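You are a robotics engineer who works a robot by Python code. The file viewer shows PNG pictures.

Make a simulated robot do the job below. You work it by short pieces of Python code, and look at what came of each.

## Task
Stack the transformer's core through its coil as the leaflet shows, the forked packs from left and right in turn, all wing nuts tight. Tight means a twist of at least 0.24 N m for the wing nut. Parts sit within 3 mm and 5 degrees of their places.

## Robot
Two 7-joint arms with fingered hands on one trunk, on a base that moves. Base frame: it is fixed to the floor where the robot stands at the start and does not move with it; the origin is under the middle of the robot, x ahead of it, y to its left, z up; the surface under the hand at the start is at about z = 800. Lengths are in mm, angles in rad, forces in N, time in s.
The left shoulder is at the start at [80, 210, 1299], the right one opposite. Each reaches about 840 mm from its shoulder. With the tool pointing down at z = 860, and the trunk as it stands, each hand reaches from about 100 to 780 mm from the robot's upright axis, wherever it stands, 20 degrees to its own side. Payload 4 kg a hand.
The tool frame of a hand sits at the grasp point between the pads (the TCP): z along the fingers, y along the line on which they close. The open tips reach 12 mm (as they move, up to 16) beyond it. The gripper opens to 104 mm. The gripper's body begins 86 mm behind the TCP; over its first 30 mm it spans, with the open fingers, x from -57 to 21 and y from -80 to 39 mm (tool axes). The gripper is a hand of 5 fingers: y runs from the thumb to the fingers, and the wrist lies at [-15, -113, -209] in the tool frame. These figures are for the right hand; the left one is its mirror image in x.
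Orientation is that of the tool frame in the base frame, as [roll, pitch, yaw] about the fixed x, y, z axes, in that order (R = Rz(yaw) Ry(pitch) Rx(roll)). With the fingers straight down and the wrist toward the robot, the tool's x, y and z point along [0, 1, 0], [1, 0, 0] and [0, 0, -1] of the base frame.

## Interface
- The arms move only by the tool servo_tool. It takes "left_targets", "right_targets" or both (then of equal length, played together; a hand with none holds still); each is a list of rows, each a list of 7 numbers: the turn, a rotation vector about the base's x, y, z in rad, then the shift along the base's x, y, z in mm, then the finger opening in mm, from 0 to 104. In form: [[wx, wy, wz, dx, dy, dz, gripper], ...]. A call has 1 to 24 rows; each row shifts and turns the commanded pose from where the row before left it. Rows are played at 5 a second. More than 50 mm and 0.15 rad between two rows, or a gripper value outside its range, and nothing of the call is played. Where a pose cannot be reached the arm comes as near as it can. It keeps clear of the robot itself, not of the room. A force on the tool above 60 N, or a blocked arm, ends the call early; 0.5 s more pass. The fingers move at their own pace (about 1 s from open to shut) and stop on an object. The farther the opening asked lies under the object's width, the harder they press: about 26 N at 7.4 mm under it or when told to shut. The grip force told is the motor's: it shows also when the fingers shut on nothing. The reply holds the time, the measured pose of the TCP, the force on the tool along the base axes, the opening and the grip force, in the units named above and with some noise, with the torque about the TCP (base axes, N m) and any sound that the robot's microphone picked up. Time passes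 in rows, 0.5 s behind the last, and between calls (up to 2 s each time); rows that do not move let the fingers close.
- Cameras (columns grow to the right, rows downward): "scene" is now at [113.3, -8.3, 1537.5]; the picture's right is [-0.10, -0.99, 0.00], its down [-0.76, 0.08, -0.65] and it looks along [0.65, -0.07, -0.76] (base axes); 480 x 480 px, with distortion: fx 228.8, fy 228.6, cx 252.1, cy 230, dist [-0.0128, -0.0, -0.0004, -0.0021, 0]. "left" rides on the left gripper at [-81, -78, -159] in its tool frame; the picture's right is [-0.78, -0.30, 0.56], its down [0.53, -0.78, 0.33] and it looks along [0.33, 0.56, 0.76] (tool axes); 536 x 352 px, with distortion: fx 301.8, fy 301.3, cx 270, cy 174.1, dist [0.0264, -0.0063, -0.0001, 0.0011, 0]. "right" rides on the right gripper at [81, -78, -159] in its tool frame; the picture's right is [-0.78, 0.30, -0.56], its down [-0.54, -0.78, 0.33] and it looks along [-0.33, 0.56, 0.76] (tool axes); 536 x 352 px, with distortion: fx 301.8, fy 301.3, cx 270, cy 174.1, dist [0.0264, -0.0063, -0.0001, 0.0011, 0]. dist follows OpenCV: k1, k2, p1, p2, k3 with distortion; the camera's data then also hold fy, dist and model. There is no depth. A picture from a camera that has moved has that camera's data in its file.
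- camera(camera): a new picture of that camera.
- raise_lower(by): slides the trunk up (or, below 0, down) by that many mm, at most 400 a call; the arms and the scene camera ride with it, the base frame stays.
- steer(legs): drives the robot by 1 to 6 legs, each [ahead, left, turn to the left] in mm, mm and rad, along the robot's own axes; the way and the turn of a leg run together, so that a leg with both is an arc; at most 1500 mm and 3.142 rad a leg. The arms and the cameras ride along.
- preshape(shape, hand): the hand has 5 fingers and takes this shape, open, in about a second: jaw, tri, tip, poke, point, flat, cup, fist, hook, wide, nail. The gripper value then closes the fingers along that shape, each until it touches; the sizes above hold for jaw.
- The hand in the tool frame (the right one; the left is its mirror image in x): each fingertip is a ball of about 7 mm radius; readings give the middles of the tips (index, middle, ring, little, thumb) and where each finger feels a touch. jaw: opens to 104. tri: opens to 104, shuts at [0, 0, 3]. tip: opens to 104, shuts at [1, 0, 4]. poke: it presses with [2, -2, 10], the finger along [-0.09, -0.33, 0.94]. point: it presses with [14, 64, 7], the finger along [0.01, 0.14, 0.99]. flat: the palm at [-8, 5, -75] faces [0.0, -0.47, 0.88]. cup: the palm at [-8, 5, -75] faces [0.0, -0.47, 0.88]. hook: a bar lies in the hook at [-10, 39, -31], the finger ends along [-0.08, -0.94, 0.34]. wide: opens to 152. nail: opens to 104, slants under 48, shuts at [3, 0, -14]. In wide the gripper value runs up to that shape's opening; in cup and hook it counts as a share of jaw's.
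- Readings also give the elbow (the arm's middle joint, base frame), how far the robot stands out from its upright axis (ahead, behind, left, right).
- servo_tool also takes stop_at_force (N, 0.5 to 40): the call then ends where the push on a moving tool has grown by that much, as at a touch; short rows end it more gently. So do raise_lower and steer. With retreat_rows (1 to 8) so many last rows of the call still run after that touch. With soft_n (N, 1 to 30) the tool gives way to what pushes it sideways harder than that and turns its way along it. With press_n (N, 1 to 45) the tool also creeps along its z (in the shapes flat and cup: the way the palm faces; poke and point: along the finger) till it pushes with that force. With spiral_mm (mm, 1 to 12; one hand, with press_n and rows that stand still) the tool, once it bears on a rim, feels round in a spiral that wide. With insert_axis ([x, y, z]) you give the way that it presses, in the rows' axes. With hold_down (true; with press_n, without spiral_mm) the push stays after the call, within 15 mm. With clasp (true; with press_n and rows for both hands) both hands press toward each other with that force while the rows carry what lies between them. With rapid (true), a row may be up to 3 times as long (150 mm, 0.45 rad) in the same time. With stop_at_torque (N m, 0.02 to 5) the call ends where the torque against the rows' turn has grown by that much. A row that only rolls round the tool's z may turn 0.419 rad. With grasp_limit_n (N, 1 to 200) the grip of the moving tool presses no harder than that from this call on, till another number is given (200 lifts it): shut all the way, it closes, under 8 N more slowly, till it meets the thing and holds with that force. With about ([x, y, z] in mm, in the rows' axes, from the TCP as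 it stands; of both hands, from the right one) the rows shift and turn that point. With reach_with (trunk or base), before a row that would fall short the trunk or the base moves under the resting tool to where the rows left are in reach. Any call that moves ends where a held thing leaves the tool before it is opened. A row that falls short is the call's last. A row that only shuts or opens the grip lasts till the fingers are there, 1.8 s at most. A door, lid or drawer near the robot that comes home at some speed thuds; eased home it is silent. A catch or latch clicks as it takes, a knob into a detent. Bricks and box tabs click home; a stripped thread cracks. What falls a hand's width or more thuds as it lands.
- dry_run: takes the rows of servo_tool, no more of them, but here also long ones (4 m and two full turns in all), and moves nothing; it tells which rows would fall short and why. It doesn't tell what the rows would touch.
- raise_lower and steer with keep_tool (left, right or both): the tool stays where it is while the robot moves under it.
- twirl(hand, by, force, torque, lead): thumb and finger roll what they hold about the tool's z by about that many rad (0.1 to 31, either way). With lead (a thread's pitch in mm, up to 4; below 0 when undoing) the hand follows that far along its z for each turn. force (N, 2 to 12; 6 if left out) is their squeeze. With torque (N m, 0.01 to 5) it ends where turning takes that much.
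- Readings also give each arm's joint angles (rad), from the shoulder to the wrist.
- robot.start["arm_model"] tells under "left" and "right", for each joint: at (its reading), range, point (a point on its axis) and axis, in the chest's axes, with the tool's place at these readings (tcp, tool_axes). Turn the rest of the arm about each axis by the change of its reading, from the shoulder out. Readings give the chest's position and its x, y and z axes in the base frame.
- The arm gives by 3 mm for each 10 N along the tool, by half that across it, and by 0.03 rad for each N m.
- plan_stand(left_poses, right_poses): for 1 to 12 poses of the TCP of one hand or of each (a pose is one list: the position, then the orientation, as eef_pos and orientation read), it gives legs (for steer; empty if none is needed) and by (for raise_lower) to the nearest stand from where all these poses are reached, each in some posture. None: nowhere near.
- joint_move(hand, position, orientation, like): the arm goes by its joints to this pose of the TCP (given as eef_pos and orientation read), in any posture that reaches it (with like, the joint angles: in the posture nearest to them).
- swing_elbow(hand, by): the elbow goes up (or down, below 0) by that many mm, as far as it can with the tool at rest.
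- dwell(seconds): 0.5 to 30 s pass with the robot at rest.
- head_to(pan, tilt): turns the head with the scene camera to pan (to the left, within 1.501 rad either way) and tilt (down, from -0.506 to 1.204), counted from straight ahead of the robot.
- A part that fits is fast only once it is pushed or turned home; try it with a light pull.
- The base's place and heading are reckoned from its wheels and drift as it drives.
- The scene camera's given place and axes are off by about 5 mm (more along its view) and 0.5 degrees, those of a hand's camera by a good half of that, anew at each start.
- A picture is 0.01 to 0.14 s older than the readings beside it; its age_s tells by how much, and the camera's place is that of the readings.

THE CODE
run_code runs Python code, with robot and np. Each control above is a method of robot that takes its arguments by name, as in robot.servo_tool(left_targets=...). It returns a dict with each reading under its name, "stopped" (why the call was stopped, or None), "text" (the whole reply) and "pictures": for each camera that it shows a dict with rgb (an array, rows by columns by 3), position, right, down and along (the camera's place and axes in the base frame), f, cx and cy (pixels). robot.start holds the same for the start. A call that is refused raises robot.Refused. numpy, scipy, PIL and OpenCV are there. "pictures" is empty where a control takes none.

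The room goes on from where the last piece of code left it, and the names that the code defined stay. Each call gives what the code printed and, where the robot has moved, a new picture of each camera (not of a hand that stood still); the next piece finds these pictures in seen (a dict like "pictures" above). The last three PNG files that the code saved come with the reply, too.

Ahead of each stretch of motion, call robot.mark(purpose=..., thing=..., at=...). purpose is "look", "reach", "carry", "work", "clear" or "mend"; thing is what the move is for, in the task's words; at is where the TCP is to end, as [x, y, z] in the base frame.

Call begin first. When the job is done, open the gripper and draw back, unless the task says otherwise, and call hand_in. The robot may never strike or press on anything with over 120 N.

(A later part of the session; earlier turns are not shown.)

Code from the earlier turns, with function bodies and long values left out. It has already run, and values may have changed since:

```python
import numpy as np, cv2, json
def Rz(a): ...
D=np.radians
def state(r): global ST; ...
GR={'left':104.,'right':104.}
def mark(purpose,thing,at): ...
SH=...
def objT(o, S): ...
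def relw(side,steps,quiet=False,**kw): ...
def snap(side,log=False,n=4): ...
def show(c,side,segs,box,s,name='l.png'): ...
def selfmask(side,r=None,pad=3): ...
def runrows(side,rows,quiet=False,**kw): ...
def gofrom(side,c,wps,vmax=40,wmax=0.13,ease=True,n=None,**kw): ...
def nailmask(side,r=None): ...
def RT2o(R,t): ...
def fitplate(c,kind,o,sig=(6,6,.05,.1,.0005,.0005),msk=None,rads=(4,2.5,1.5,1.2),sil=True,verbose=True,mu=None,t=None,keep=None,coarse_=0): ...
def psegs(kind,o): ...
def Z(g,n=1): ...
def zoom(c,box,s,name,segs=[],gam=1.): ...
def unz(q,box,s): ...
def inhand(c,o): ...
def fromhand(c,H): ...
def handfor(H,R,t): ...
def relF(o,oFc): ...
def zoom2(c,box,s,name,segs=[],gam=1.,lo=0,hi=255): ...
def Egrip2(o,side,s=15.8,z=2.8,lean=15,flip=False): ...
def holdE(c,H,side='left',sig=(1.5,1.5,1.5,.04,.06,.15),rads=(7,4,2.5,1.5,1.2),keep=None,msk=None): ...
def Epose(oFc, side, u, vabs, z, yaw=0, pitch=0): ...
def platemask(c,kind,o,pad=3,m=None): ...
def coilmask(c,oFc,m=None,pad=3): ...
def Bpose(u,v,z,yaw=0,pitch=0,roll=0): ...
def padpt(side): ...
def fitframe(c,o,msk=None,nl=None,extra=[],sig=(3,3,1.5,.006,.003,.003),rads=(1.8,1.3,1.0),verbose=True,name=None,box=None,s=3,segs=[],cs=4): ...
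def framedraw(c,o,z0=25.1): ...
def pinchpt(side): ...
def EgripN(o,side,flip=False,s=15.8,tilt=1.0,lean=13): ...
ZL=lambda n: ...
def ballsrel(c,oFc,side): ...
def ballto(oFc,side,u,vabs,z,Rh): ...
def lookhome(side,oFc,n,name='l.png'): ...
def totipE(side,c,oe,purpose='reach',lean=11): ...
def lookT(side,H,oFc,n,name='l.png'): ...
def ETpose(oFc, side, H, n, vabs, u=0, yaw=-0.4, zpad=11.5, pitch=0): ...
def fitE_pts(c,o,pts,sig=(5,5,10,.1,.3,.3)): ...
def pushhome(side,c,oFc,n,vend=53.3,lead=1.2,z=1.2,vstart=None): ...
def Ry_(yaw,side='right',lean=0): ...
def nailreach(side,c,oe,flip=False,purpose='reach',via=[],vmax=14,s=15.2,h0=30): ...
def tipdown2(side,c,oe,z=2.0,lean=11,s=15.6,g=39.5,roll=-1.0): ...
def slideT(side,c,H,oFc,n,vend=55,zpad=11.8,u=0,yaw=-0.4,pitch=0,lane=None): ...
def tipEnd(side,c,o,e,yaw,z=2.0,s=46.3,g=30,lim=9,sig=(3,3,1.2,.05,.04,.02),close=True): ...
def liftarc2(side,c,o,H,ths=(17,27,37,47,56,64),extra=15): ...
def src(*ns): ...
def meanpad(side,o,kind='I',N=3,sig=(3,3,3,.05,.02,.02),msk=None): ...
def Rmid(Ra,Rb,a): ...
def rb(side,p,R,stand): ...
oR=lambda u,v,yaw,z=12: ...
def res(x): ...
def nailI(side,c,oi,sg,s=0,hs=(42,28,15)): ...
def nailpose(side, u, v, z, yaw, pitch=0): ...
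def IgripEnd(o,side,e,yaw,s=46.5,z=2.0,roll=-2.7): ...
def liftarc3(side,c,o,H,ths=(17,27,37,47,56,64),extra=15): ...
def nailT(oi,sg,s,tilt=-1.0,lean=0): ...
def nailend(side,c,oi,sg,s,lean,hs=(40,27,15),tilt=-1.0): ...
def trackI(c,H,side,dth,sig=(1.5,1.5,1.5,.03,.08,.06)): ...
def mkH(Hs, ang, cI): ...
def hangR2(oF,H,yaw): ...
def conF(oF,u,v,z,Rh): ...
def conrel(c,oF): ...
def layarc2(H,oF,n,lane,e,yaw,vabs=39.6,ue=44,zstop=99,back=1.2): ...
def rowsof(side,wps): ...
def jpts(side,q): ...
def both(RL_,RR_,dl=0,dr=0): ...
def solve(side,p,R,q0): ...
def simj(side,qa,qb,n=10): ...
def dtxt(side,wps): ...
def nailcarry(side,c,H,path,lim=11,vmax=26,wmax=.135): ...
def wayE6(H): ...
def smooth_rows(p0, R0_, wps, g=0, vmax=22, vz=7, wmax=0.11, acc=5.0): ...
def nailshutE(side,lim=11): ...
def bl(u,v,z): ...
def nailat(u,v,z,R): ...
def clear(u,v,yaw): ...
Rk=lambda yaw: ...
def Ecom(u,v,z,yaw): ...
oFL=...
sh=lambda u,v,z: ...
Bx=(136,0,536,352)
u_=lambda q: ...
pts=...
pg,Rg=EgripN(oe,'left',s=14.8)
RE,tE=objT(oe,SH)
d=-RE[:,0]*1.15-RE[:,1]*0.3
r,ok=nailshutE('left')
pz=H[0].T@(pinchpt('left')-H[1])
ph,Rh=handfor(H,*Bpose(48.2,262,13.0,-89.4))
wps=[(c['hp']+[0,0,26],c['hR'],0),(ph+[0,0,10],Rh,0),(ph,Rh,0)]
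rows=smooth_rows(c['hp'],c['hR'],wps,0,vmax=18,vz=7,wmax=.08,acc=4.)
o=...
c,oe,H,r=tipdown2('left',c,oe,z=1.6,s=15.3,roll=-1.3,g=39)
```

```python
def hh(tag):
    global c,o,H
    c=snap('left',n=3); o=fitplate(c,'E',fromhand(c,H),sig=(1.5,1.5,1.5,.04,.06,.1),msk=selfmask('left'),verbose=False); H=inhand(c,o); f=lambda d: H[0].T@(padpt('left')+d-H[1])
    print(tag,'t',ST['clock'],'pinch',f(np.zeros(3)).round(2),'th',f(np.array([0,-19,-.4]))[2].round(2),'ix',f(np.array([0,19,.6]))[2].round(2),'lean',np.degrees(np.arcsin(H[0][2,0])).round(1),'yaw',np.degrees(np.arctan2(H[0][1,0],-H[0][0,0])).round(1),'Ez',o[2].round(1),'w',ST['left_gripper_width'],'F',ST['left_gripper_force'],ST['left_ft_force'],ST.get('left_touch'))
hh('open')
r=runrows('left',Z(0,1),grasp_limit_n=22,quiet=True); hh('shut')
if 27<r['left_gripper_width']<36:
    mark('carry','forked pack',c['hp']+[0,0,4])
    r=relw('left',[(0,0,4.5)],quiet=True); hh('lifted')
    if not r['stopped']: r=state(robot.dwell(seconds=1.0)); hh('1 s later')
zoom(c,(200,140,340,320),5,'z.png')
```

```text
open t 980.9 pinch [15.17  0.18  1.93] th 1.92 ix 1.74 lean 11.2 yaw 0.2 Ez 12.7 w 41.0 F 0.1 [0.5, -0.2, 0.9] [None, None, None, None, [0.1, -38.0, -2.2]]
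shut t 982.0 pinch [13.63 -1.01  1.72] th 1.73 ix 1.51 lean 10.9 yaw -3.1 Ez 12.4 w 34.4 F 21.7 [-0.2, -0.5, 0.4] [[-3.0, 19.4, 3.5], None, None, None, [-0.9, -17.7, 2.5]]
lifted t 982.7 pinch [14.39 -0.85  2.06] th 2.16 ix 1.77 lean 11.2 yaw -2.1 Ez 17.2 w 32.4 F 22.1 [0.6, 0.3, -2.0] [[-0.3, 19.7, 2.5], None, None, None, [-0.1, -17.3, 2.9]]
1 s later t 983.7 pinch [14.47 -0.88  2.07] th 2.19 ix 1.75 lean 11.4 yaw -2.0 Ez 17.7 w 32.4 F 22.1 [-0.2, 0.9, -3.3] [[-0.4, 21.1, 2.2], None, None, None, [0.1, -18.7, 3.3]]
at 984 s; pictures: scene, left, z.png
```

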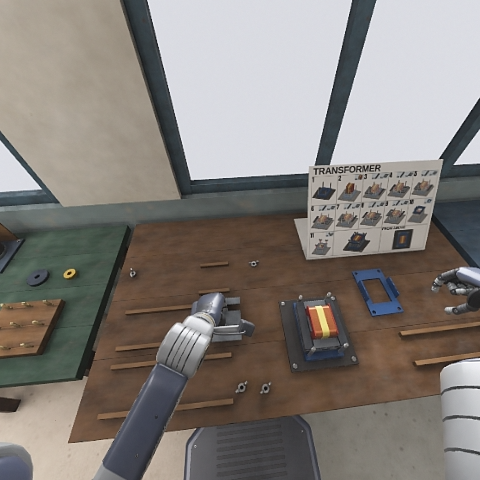

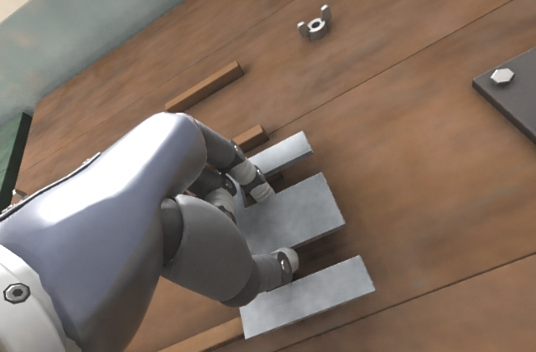

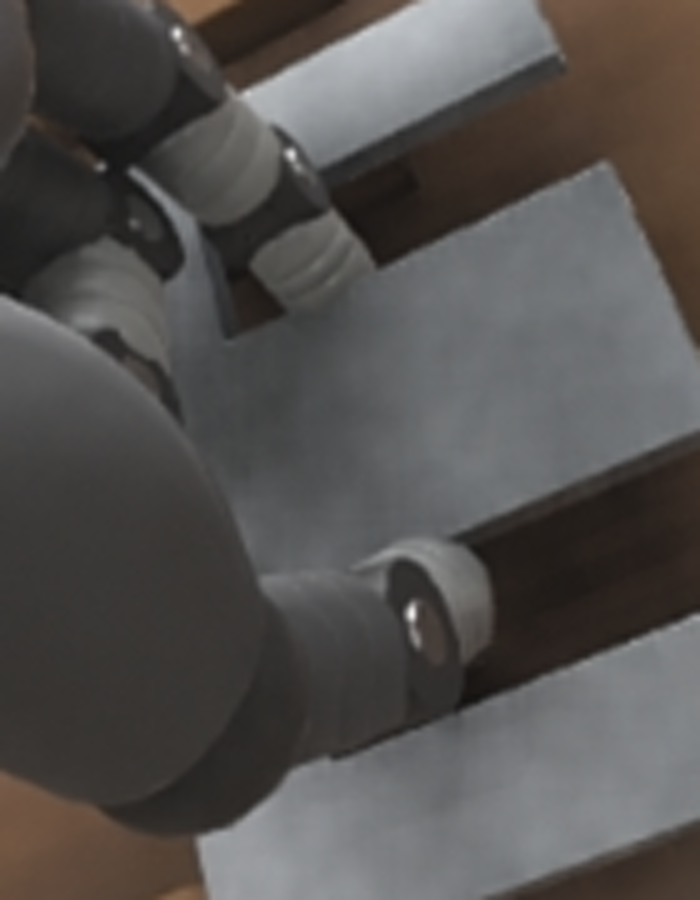

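```python
w1=[(c['hp']+[0,0,7],c['hR'],0),(*handfor(H,*Bpose(28,218,30,-89.4,0.5)),0)]
rows=smooth_rows(c['hp'],c['hR'],w1,0,vmax=14,vz=5,wmax=.06,acc=3.5); print(len(rows))
mark('carry','forked pack',ETpose(oFL,'left',H,7,118,zpad=6.5,pitch=1.0)[0])
r=runrows('left',rows,quiet=True); print(r['stopped']); hh('moved')
```

```text
8
None
moved t 985.7 pinch [13.61 -1.19  1.92] th 1.79 ix 1.86 lean 10.5 yaw 0.6 Ez 31.2 w 32.4 F 22.0 [0.9, 0.3, -3.6] [[-0.7, 20.3, 4.4], None, None, None, [-2.3, -17.3, 3.4]]
at 986 s; pictures: scene, left
```

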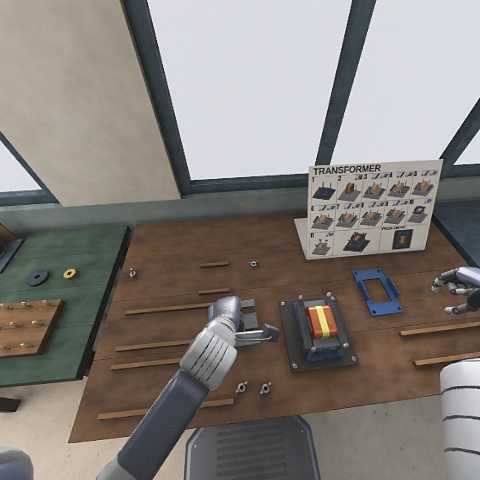

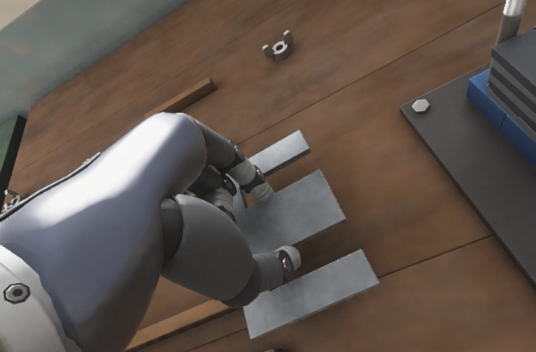

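```python
w2=[(*ETpose(oFL,'left',H,7,150,zpad=6.5,pitch=0.8),0),(*ETpose(oFL,'left',H,7,119,zpad=6,pitch=0.8),0)]
rows=smooth_rows(c['hp'],c['hR'],w2,0,vmax=14,vz=6,wmax=.06,acc=3.5); print(len(rows),robot.dry_run(left_targets=rows)['text'][:30])
r=runrows('left',rows,quiet=True); print(r['stopped'],r['left_elbow'])
if not r['stopped']:
    hh('front'); m=platemask(c,'E',o,m=selfmask('left')); oFL=fitframe(c,oFL,m,nl=7,cs=5)
    c,o,H,oFL=lookT('left',H,oFL,7)
```

```text
12 every row is in reach
left fin
None [582.6, 296.8, 914.6]
front t 988.6 pinch [13.97 -1.2   2.13] th 2.07 ix 1.98 lean 11.1 yaw -0.4 Ez 62.7 w 32.1 F 22.2 [-0.6, 0.0, -2.7] [[-0.9, 20.4, 4.1], None, None, None, [-1.1, -18.3, 3.4]]
frame [ 1.62  6.77 -0.92] [ 0.54 -0.07 -0.16] n 104 / 117 med 0.18 sd [0.08 0.13 0.51]
frame [ 1.65  6.77 -1.14] [ 0.53 -0.13 -0.28] n 104 / 118 med 0.17 sd [0.07 0.13 0.51]
fit E [  0.68 127.07  62.7 ] [-90.43  -0.14   1.2 ] n 138 med 0.09 bias -0.02 sd [0.1  0.07 0.2 ] [0.05 0.16 0.25]
pinch in E [13.97 -1.21  2.13] lean 11.1
rel [  0.45 120.15  64.1  -90.97   1.32  -0.42] pad [ -0.98 106.16  65.92]
at 989 s; pictures: scene, left, l.png
```

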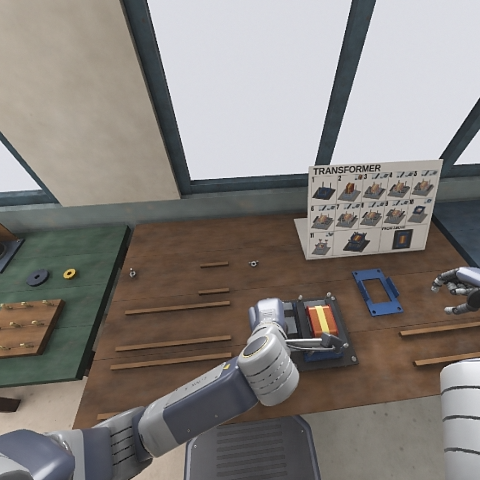

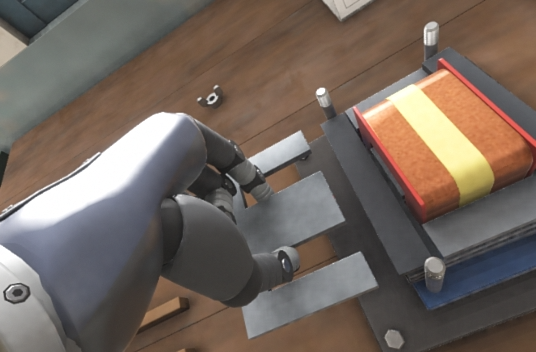

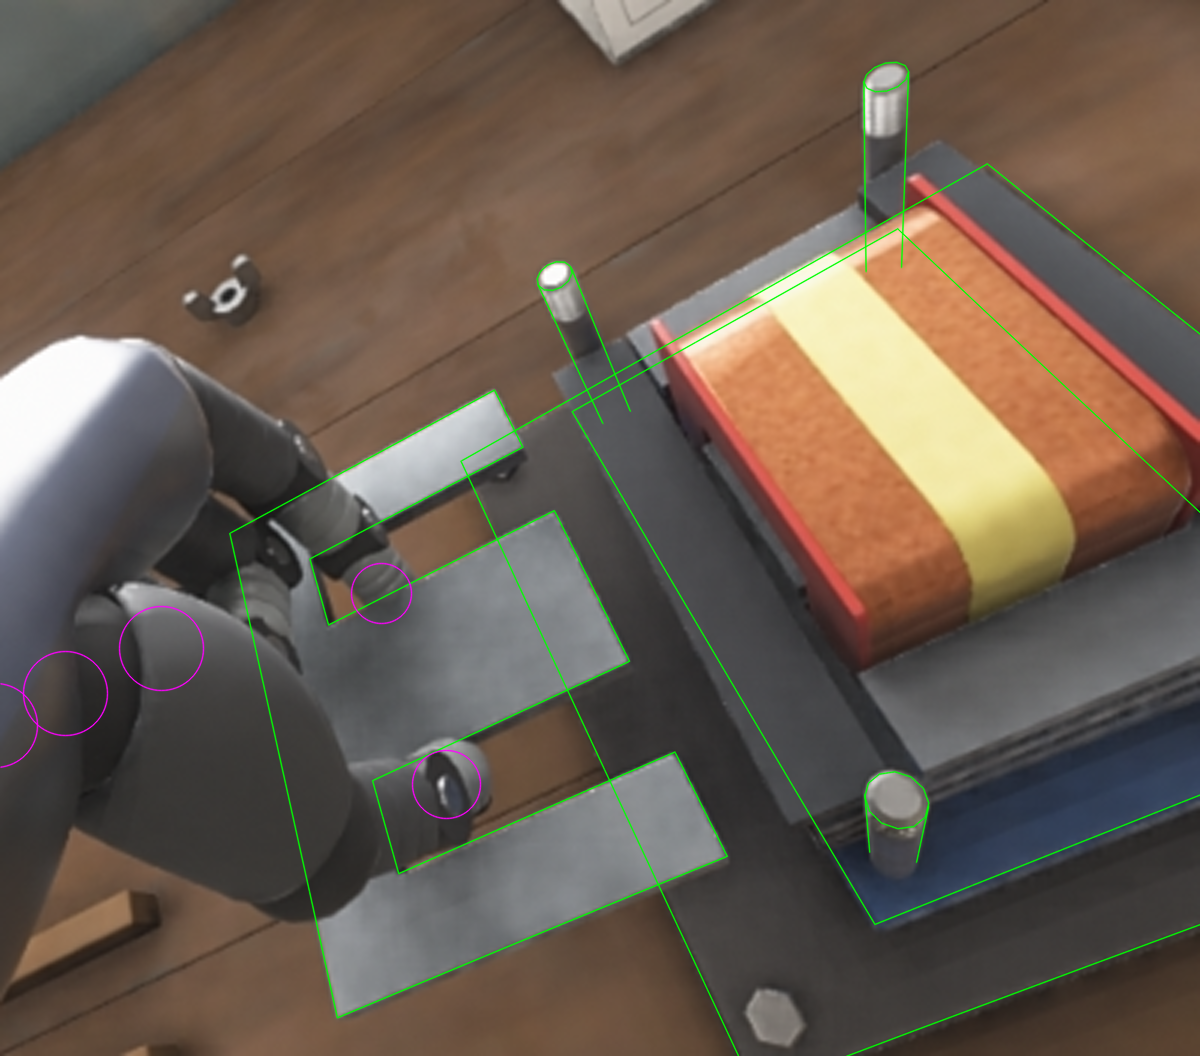

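```python
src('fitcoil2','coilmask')
c=snap('left',n=10); o,H=holdE(c,H,'left',msk=coilmask(c,oFL,selfmask('left')),rads=(3,2,1.5,1.2))
m=platemask(c,'E',o,m=selfmask('left')); oFL=fitframe(c,oFL,m,nl=7,cs=0)
RF,tF=objT(oFL,SH)
oI6=RT2o(RF@Rz(D(-1.5)),RF@np.array([0,41,ZL(6)])+tF)
oI6=fitplate(c,'I',oI6,sig=(1.5,2.5,1.5,.04,.003,.003),msk=coilmask(c,oFL,m),rads=(3,2,1.5,1.2),sil=False); print('I6',relF(oI6,oFL))
oE6=RT2o(*Epose(oFL,'right',0.5,28,ZL(6)))
oE6=fitplate(c,'E',oE6,sig=(1.5,2,1.5,.02,.003,.003),msk=coilmask(c,oFL,m),rads=(3,2,1.5,1.2)); print('E6',relF(oE6,oFL))
print('E7',relF(o,oFL))
zoom2(c,(300,90,460,290),5,'z.png',psegs('I',oI6)+psegs('E',oE6),lo=10,hi=150)
```

```text
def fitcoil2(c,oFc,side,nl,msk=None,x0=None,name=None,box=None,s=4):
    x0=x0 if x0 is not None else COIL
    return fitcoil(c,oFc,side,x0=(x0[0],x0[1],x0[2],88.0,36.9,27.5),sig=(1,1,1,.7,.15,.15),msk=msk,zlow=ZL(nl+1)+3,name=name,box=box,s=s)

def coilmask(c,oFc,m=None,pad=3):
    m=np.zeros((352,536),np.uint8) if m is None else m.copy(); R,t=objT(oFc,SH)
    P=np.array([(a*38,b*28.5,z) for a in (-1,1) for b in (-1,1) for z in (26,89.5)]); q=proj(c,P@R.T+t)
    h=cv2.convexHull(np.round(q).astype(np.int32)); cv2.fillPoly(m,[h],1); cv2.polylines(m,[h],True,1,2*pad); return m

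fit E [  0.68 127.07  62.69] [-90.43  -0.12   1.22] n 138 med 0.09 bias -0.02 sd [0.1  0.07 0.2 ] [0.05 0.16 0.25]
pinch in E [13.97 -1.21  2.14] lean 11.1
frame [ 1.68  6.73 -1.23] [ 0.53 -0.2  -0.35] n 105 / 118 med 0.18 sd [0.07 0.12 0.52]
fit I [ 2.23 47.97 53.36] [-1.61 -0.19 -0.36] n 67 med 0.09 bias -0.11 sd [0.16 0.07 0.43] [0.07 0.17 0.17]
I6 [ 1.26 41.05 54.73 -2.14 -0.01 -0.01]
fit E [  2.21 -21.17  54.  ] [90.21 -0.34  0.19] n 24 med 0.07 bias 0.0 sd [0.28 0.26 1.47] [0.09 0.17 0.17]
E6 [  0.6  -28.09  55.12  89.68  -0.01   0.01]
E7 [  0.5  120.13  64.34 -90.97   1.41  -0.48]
at 989 s; pictures: z.png
```

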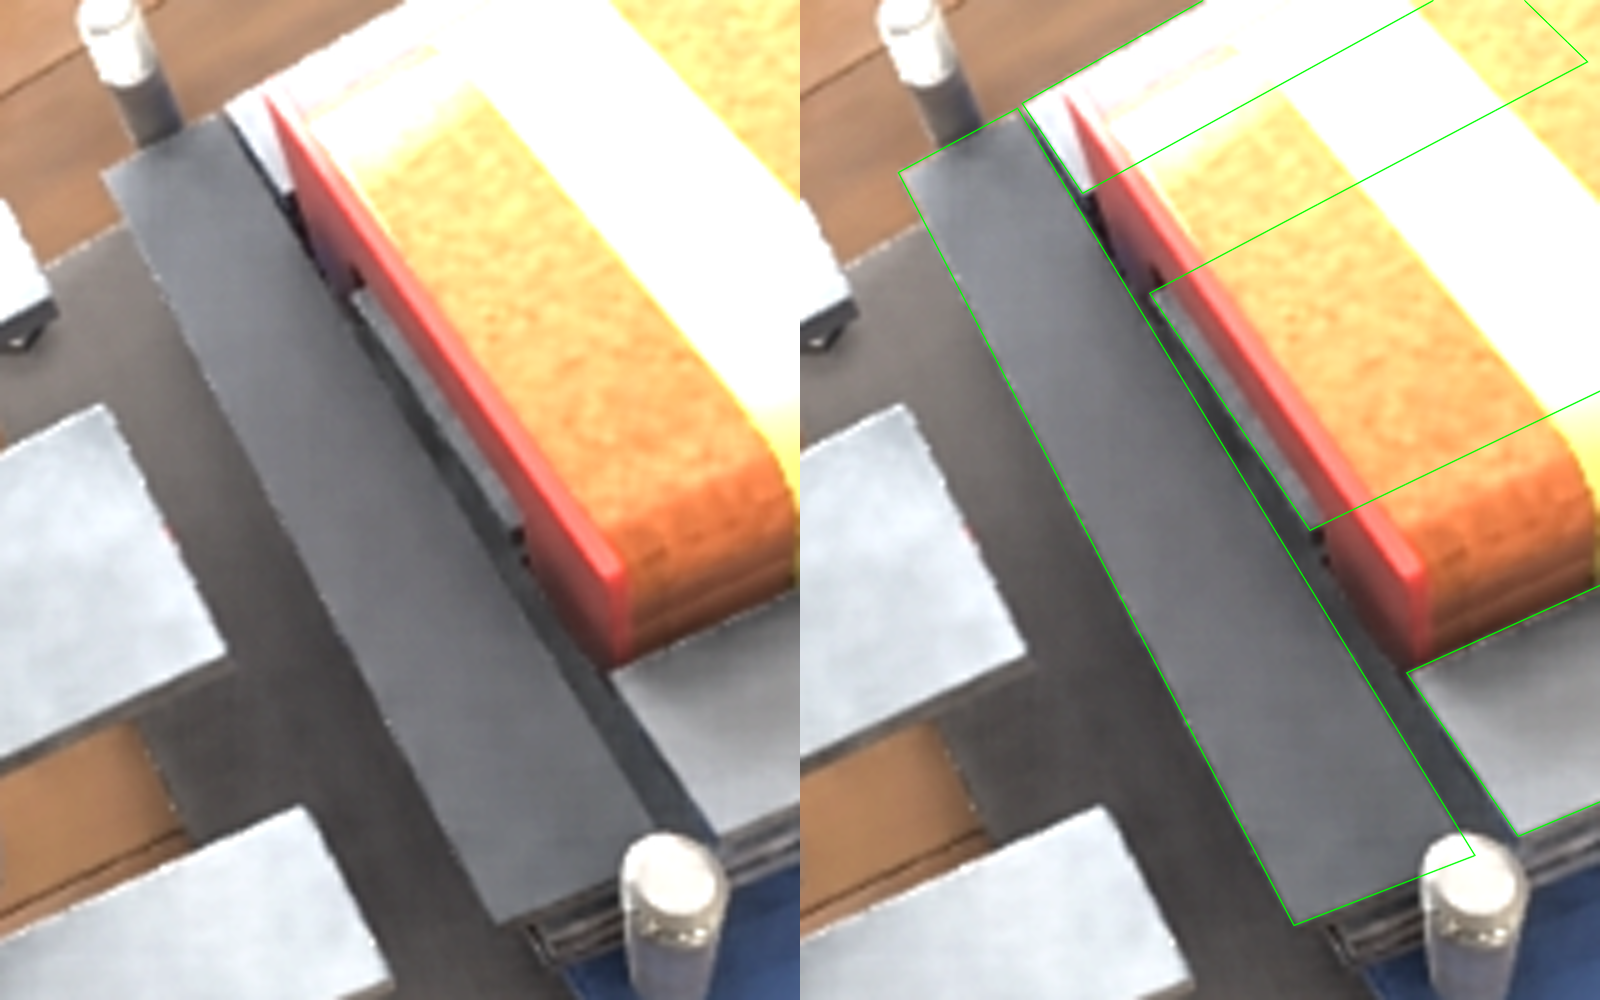

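```python
def E7(vabs,ztip,u=0.3,yaw=-0.1,pitch=1.2): return handfor(H,*Epose(oFL,'left',u,vabs,ztip+57.15*np.sin(D(pitch)),yaw,pitch))
mark('carry','forked pack',E7(73,62)[0])
r=gofrom('left',c,[(*E7(110,62.7),0),(*E7(100,62.5),0),(*E7(89,62.1),0)],vmax=5,wmax=.02,stop_at_force=2.5)
c,o,H,oFL=lookT('left',H,oFL,7)
RE,tE=objT(o,SH); RF,tF=objT(oFL,SH); print('tips',[(RF.T@(RE@np.array([57.15,y,0])+tE-tF)).round(1) for y in (-57.15,-19,19,57.15)])
```

```text
left p [716.3 -60.5 869.9] bench [ -2.44  85.09 869.9 ] yaw 0.4 zaxis [ 0.01 -0.17 -0.98] F [0.6, 1.0, -3.8] M [0.01, 0.0, 0.0] w 32.1 gf 21.8
t 990.5 stopped: None ['left_touch: [[-0.7, 20.5, 3.5], -, -, -, [-0.8, -18.0, 2.9]]', "left joints allow a turn about the tool's z of: [4.712, -0.524]", 'stops so far: 1']
frame [ 0.04  5.   -0.44] [ 0.55 -0.21 -0.27] n 128 / 179 med 0.13 sd [0.07 0.09 0.33]
fit E [-0.85 95.94 63.42] [-89.7    0.59   0.57] n 137 med 0.07 bias 0.0 sd [0.09 0.07 0.18] [0.05 0.15 0.24]
pinch in E [14.22 -1.39  2.61] lean 10.6
rel [  0.27  90.72  64.19 -90.25   0.78   0.33] pad [-1.2  76.47 66.6 ]
tips [array([-57.1,  33.8,  63.1]), array([-19. ,  33.7,  63.3]), array([19. , 33.5, 63.5]), array([57.2, 33.3, 63.7])]
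at 990 s; pictures: scene, left, l.png
```

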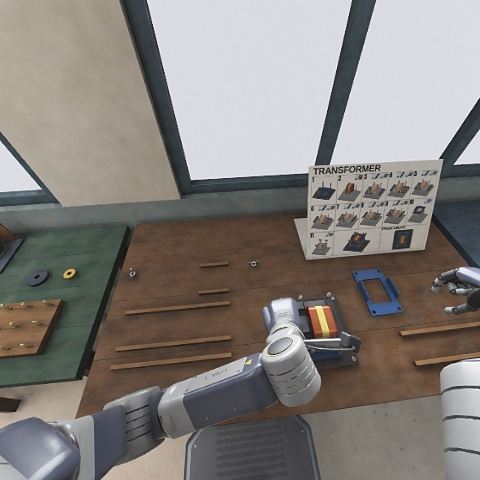

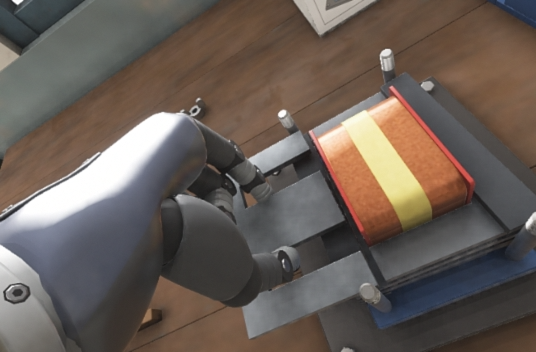

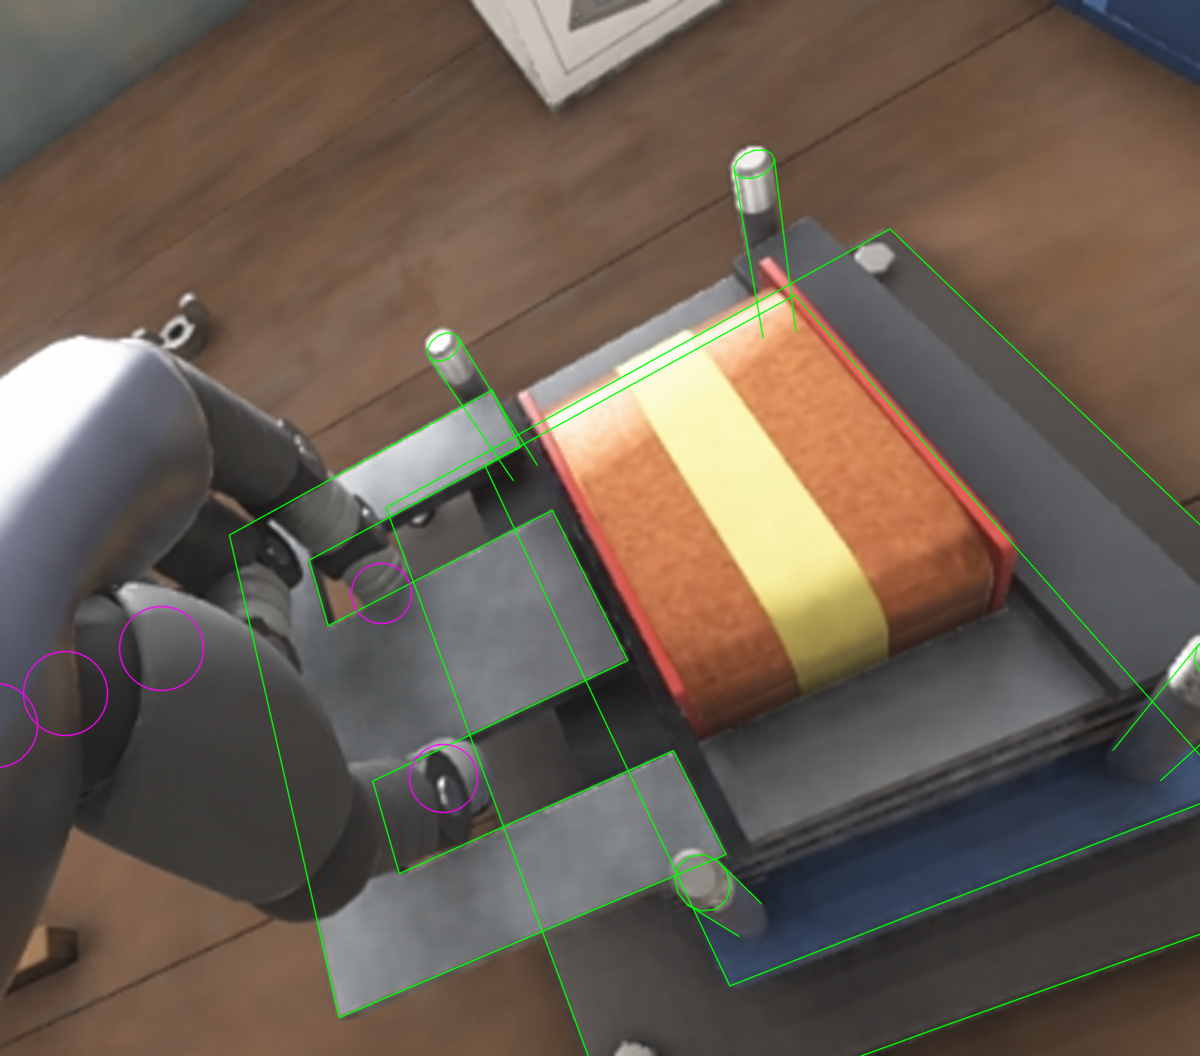

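```python
r=gofrom('left',c,[(*E7(88.5,61.8,u=0.35,yaw=-0.2,pitch=1.0),0),(*E7(72.5,61.7,u=0.35,yaw=-0.2,pitch=1.0),0)],vmax=2.6,wmax=.02,stop_at_force=3)
c,o,H,oFL=lookT('left',H,oFL,7)
RE,tE=objT(o,SH); RF,tF=objT(oFL,SH); print('tips',[(RF.T@(RE@np.array([57.15,y,0])+tE-tF)).round(1) for y in (-57.15,-19,19,57.15)])
```

```text
left p [716.5 -77.9 868. ] bench [  0.35  67.92 868.  ] yaw 0.75 zaxis [ 0.01 -0.18 -0.98] F [-0.9, -0.5, -3.2] M [0.01, 0.0, 0.01] w 32.1 gf 21.8
t 992.5 stopped: None ['left_touch: [[-0.9, 20.0, 3.8], -, -, -, [-0.9, -18.1, 3.1]]', "left joints allow a turn about the tool's z of: [4.712, -0.524]", 'stops so far: 1']
frame [ 1.4   5.15 -0.92] [ 0.52 -0.05 -0.27] n 143 / 167 med 0.21 sd [0.07 0.08 0.3 ]
fit E [ 1.08 76.68 63.24] [-89.75   0.67   1.31] n 75 med 0.1 bias -0.02 sd [0.12 0.14 0.27] [0.09 0.2  0.44]
pinch in E [14.3  -1.37  2.62] lean 11.2
rel [  0.63  71.48  64.21 -90.27   1.35   0.41] pad [-0.82 57.12 66.48]
tips [array([-56.8,  14.6,  62.5]), array([-18.6,  14.4,  62.7]), array([19.4, 14.3, 63. ]), array([57.5, 14.1, 63.3])]
at 993 s; pictures: scene, left, l.png
```

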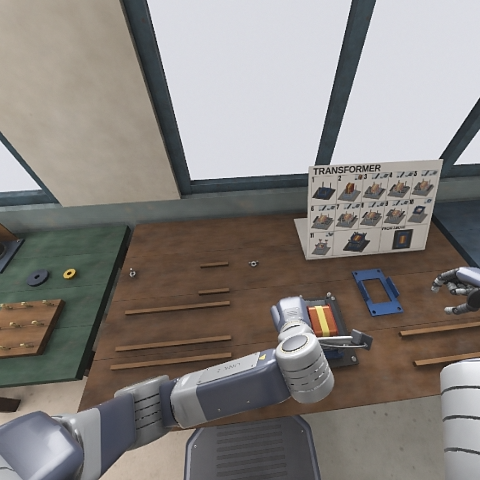

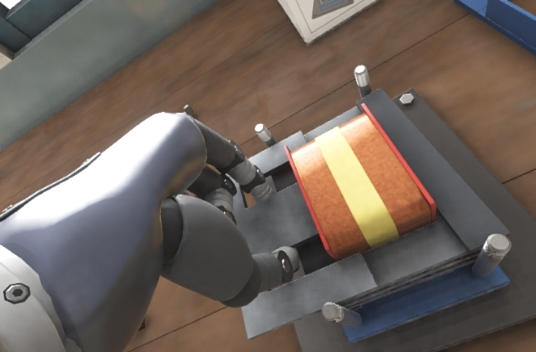

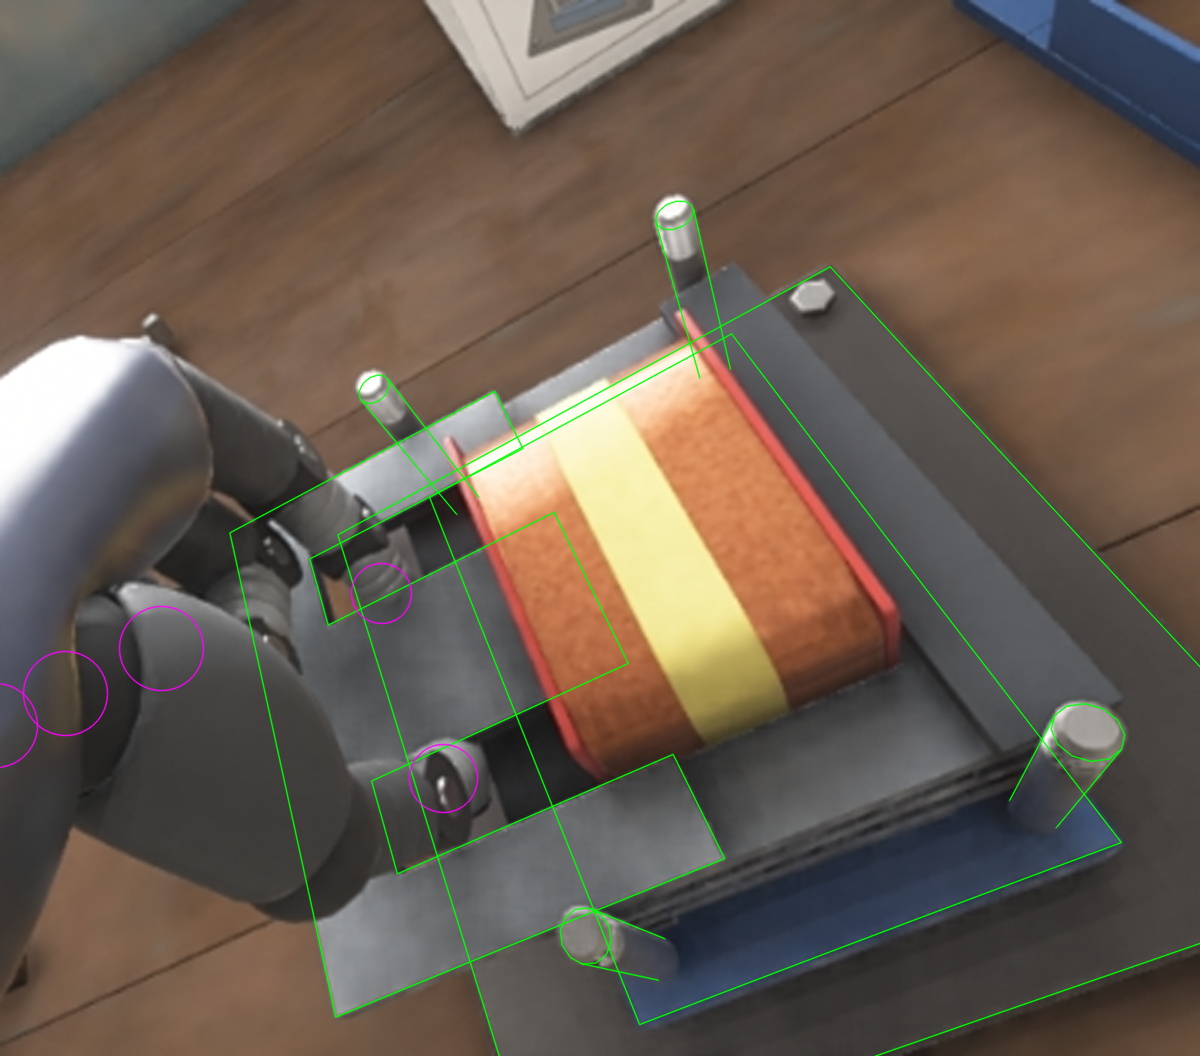

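```python
d=RF@np.array([-0.3,-1.5,-2.4])
r=runrows('left',[[0,0,0,*map(float,d*.6),0.],[0,0,0,*map(float,d*.4),0.]],stop_at_force=4)
r=runrows('left',Z(38.5,2),quiet=True); print(r['left_ft_force'],r.get('left_touch'),r['left_gripper_width'])
c=snap('left'); o=fitplate(c,'E',RT2o(*Epose(oFL,'left',0.4,70.3,60,0,-2.5)),sig=(1.5,2,1.5,.03,.03,.05),msk=coilmask(c,oFL,selfmask('left')))
oFL=fitframe(c,oFL,platemask(c,'E',o,m=selfmask('left')),nl=7); print('rel',relF(o,oFL),ballsrel(c,oFL,'left'))
show(c,'left',psegs('E',o)+framedraw(c,oFL),(136,0,536,352),3)
```

```text
left p [716.  -81.2 866. ] bench [  0.35  64.58 866.  ] yaw 0.75 zaxis [ 0.01 -0.18 -0.98] F [0.1, 0.3, -0.2] M [0.0, 0.02, -0.02] w 32.1 gf 22.5
t 993.4 stopped: None ['left_touch: [[-1.9, 20.0, 3.9], -, -, -, [-0.8, -18.5, 2.7]]', "left joints allow a turn about the tool's z of: [4.712, -0.524]", 'stops so far: 1']
[-0.1, 0.7, 1.1] [None, None, None, None, [-2.1, -28.8, 0.0]] 39.5
fit E [ 0.85 77.49 58.89] [-90.04   0.42  -2.84] n 78 med 0.08 bias -0.01 sd [0.12 0.12 0.24] [0.08 0.18 0.3 ]
frame [ 1.12  7.26 -2.34] [ 0.53  0.04 -0.3 ] n 138 / 166 med 0.24 sd [0.07 0.09 0.31]
rel [  0.71  70.27  61.18 -90.57  -2.88   0.12] [[ 26.04  55.47  64.38]
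 [-25.25  56.77  63.24]]
at 994 s; pictures: scene, left, l.png
```

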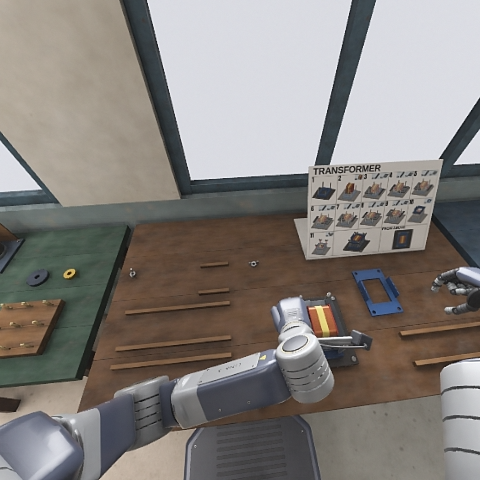

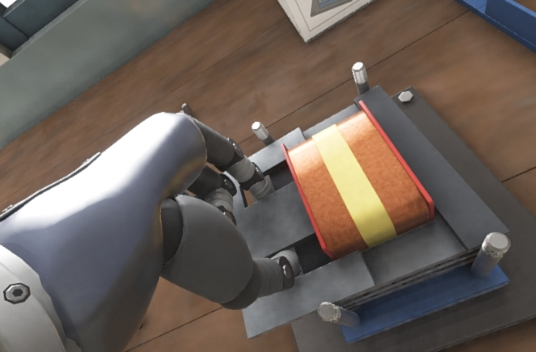

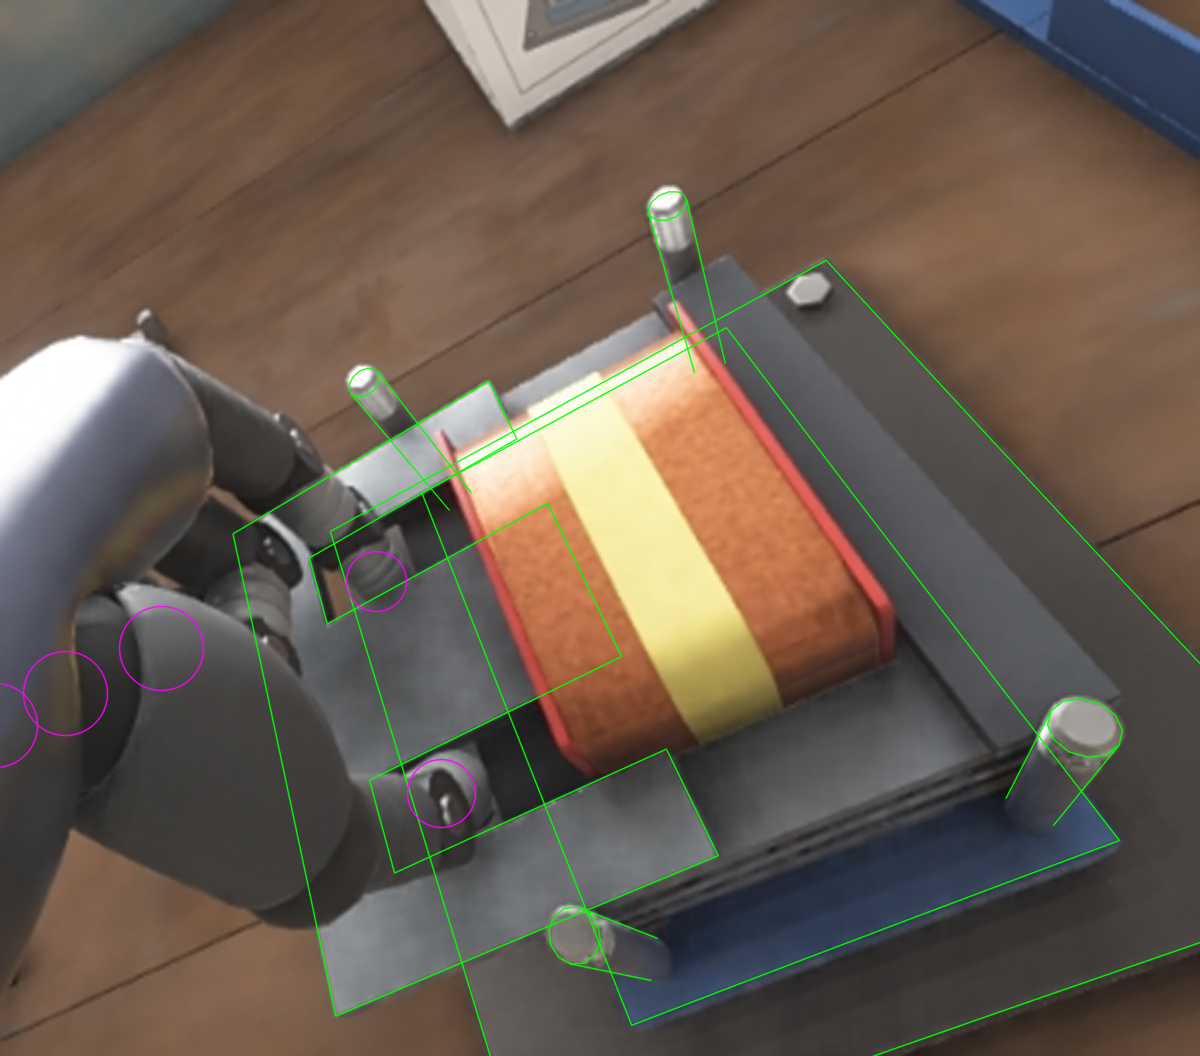

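```python
Re,te=Epose(oFL,'left',0,57,ZL(7)); _,Rh=Egrip2(RT2o(Re,te),'left',lean=11); g=GR['left']
m_=ballsrel(c,oFL,'left').mean(0); zt=ZL(7)+23; vb=70.3+19+13
wps=[(c['hp']+RF@np.array([0,1.5,10.]),c['hR'],g),(ballto(oFL,'left',0,m_[1]+5,zt,Rh),Rh,g),(ballto(oFL,'left',0,vb-4,zt,Rh),Rh,g),(ballto(oFL,'left',0,vb+1,zt-8,Rh),Rh,g),(ballto(oFL,'left',0,vb,ZL(7)+2,Rh),Rh,g)]
print(dtxt('left',wps))
mark('work','forked pack',ballto(oFL,'left',0,53.5,ZL(7)+1,Rh))
r=gofrom('left',c,wps,vmax=12)
c=snap('left'); o=fitplate(c,'E',o,sig=(2,3,1.5,.03,.03,.03),msk=coilmask(c,oFL,nailmask('left')),coarse_=3)
oFL=fitframe(c,oFL,platemask(c,'E',o,m=nailmask('left')),nl=7); print('rel',relF(o,oFL)); print(ballsrel(c,oFL,'left'))
show(c,'left',psegs('E',o)+framedraw(c,oFL),(136,0,536,352),3)
```

```text
every row is in reach
left p [719.1 -34.9 863.9] bench [ -3.5  110.82 863.9 ] yaw 0.23 zaxis [-0.02 -0.19 -0.98] F [-0.8, 0.1, -0.1] M [-0.02, 0.02, 0.01] w 40.0 gf 0.0
t 996.4 stopped: None ["left joints allow a turn about the tool's z of: [4.712, -0.524]", 'stops so far: 1']
fit E [ 0.39 76.5  59.57] [-90.05   0.28  -3.23] n 162 med 0.08 bias -0.04 sd [0.08 0.04 0.18] [0.05 0.11 0.25]
frame [-0.68  7.   -4.07] [ 0.3  -0.02 -0.22] n 93 / 106 med 0.18 sd [0.07 0.19 1.09]
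rel [  1.68  69.47  63.66 -90.34  -3.21   0.06]
[[ 24.33 101.64  64.88]
 [-28.77 101.64  65.49]]
at 996 s; pictures: scene, left, l.png
```

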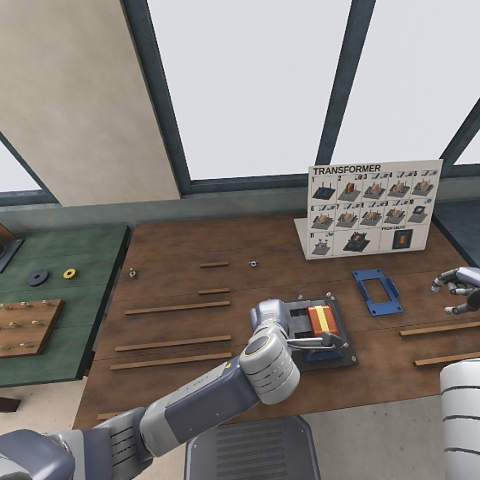

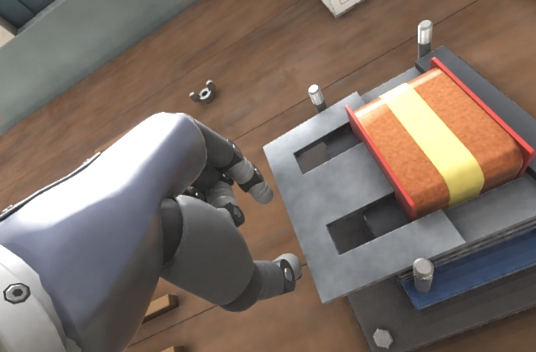

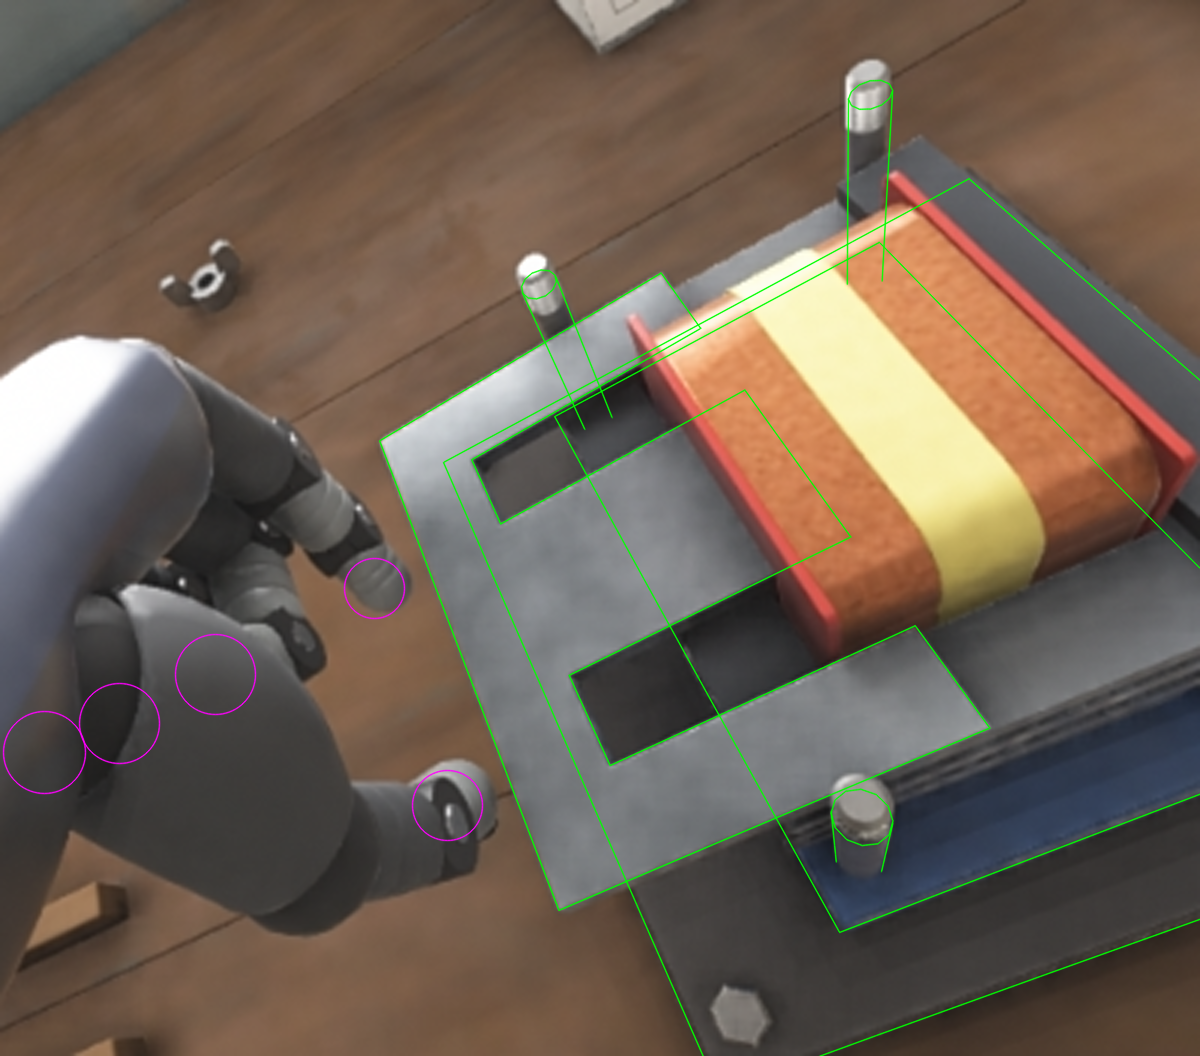

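```python
oFL=np.array([0.2,6.8,-0.5,D(.5),0,0])
oFL=fitframe(c,oFL,platemask(c,'E',o,m=nailmask('left')),nl=7,cs=0,sig=(3,3,.8,.006,.003,.003)); print('rel',relF(o,oFL)); print(ballsrel(c,oFL,'left'))
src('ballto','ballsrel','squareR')
show(c,'left',psegs('E',o)+framedraw(c,oFL),(136,0,536,352),3)
```

```text
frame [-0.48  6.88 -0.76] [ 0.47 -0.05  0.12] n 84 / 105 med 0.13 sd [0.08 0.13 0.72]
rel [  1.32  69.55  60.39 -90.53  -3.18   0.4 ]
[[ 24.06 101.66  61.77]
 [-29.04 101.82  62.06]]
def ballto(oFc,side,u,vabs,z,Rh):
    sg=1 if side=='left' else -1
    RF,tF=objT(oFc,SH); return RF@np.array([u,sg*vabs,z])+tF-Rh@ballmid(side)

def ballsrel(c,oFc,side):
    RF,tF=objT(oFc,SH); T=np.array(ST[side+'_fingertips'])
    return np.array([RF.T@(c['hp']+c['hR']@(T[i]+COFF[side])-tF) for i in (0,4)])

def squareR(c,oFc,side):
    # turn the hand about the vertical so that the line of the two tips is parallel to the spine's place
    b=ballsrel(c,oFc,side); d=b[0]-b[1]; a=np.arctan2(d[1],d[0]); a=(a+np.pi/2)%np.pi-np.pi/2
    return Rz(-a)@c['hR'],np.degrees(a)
at 996 s; pictures: l.png
```

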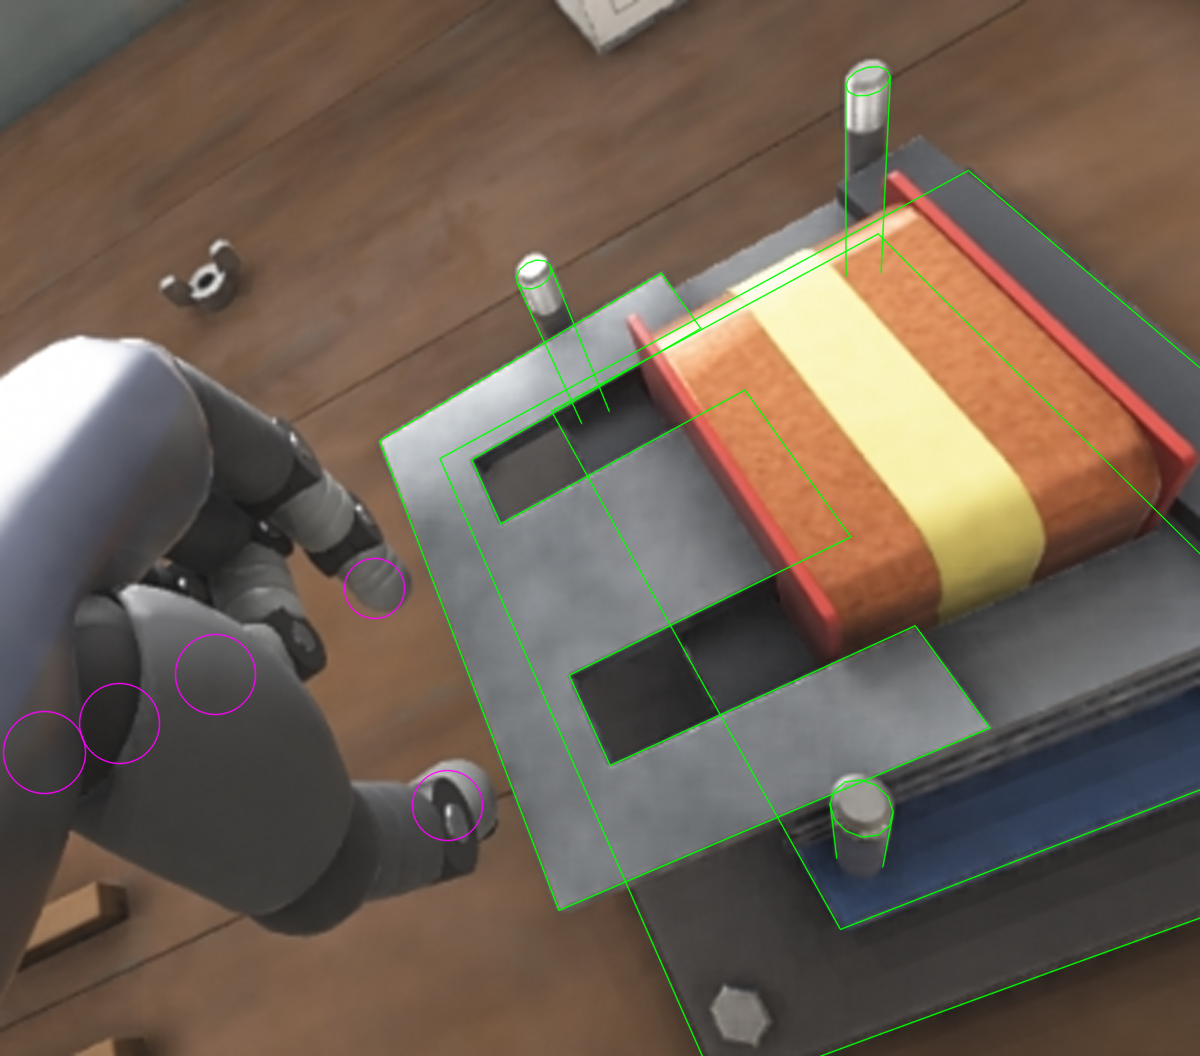

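```python
r=pushhome('left',c,oFL,7,vend=53.6,lead=1.0,z=0.5)
c,o,oFL=lookhome('left',oFL,7)
```

```text
left p [716.8 -83.1 864.5] bench [  1.43  62.82 864.5 ] yaw -0.23 zaxis [-0.03 -0.19 -0.98] F [0.1, 1.4, -0.9] M [0.01, 0.02, -0.04] w 39.9 gf 0.1
t 998.9 stopped: None ['left_touch: [[-6.2, 25.3, 3.5], -, -, -, [-7.2, -26.0, 2.9]]', "left joints allow a turn about the tool's z of: [4.538, -0.524]", 'stops so far: 1']
  touch 0 [-6.2, 25.3, 3.5] bench [ 26.71  55.97 862.35]
  touch 4 [-7.2, -26.0, 2.9] bench [-24.59  55.3  862.89]
frame [ 0.27  7.02 -1.73] [ 0.66  0.07 -0.06] n 155 / 183 med 0.24 sd [0.08 0.07 0.25]
balls [[ 26.66  55.08  61.63]
 [-27.32  56.48  61.6 ]]
fit E [ 0.91 36.42 60.14] [-89.61   0.2    0.12] n 63 med 0.09 bias 0.25 sd [0.13 0.06 0.34] [0.08 0.15 0.28]
rel [  1.04  29.47  61.83 -90.27   0.05   0.14]
at 999 s; pictures: scene, left, l.png
```

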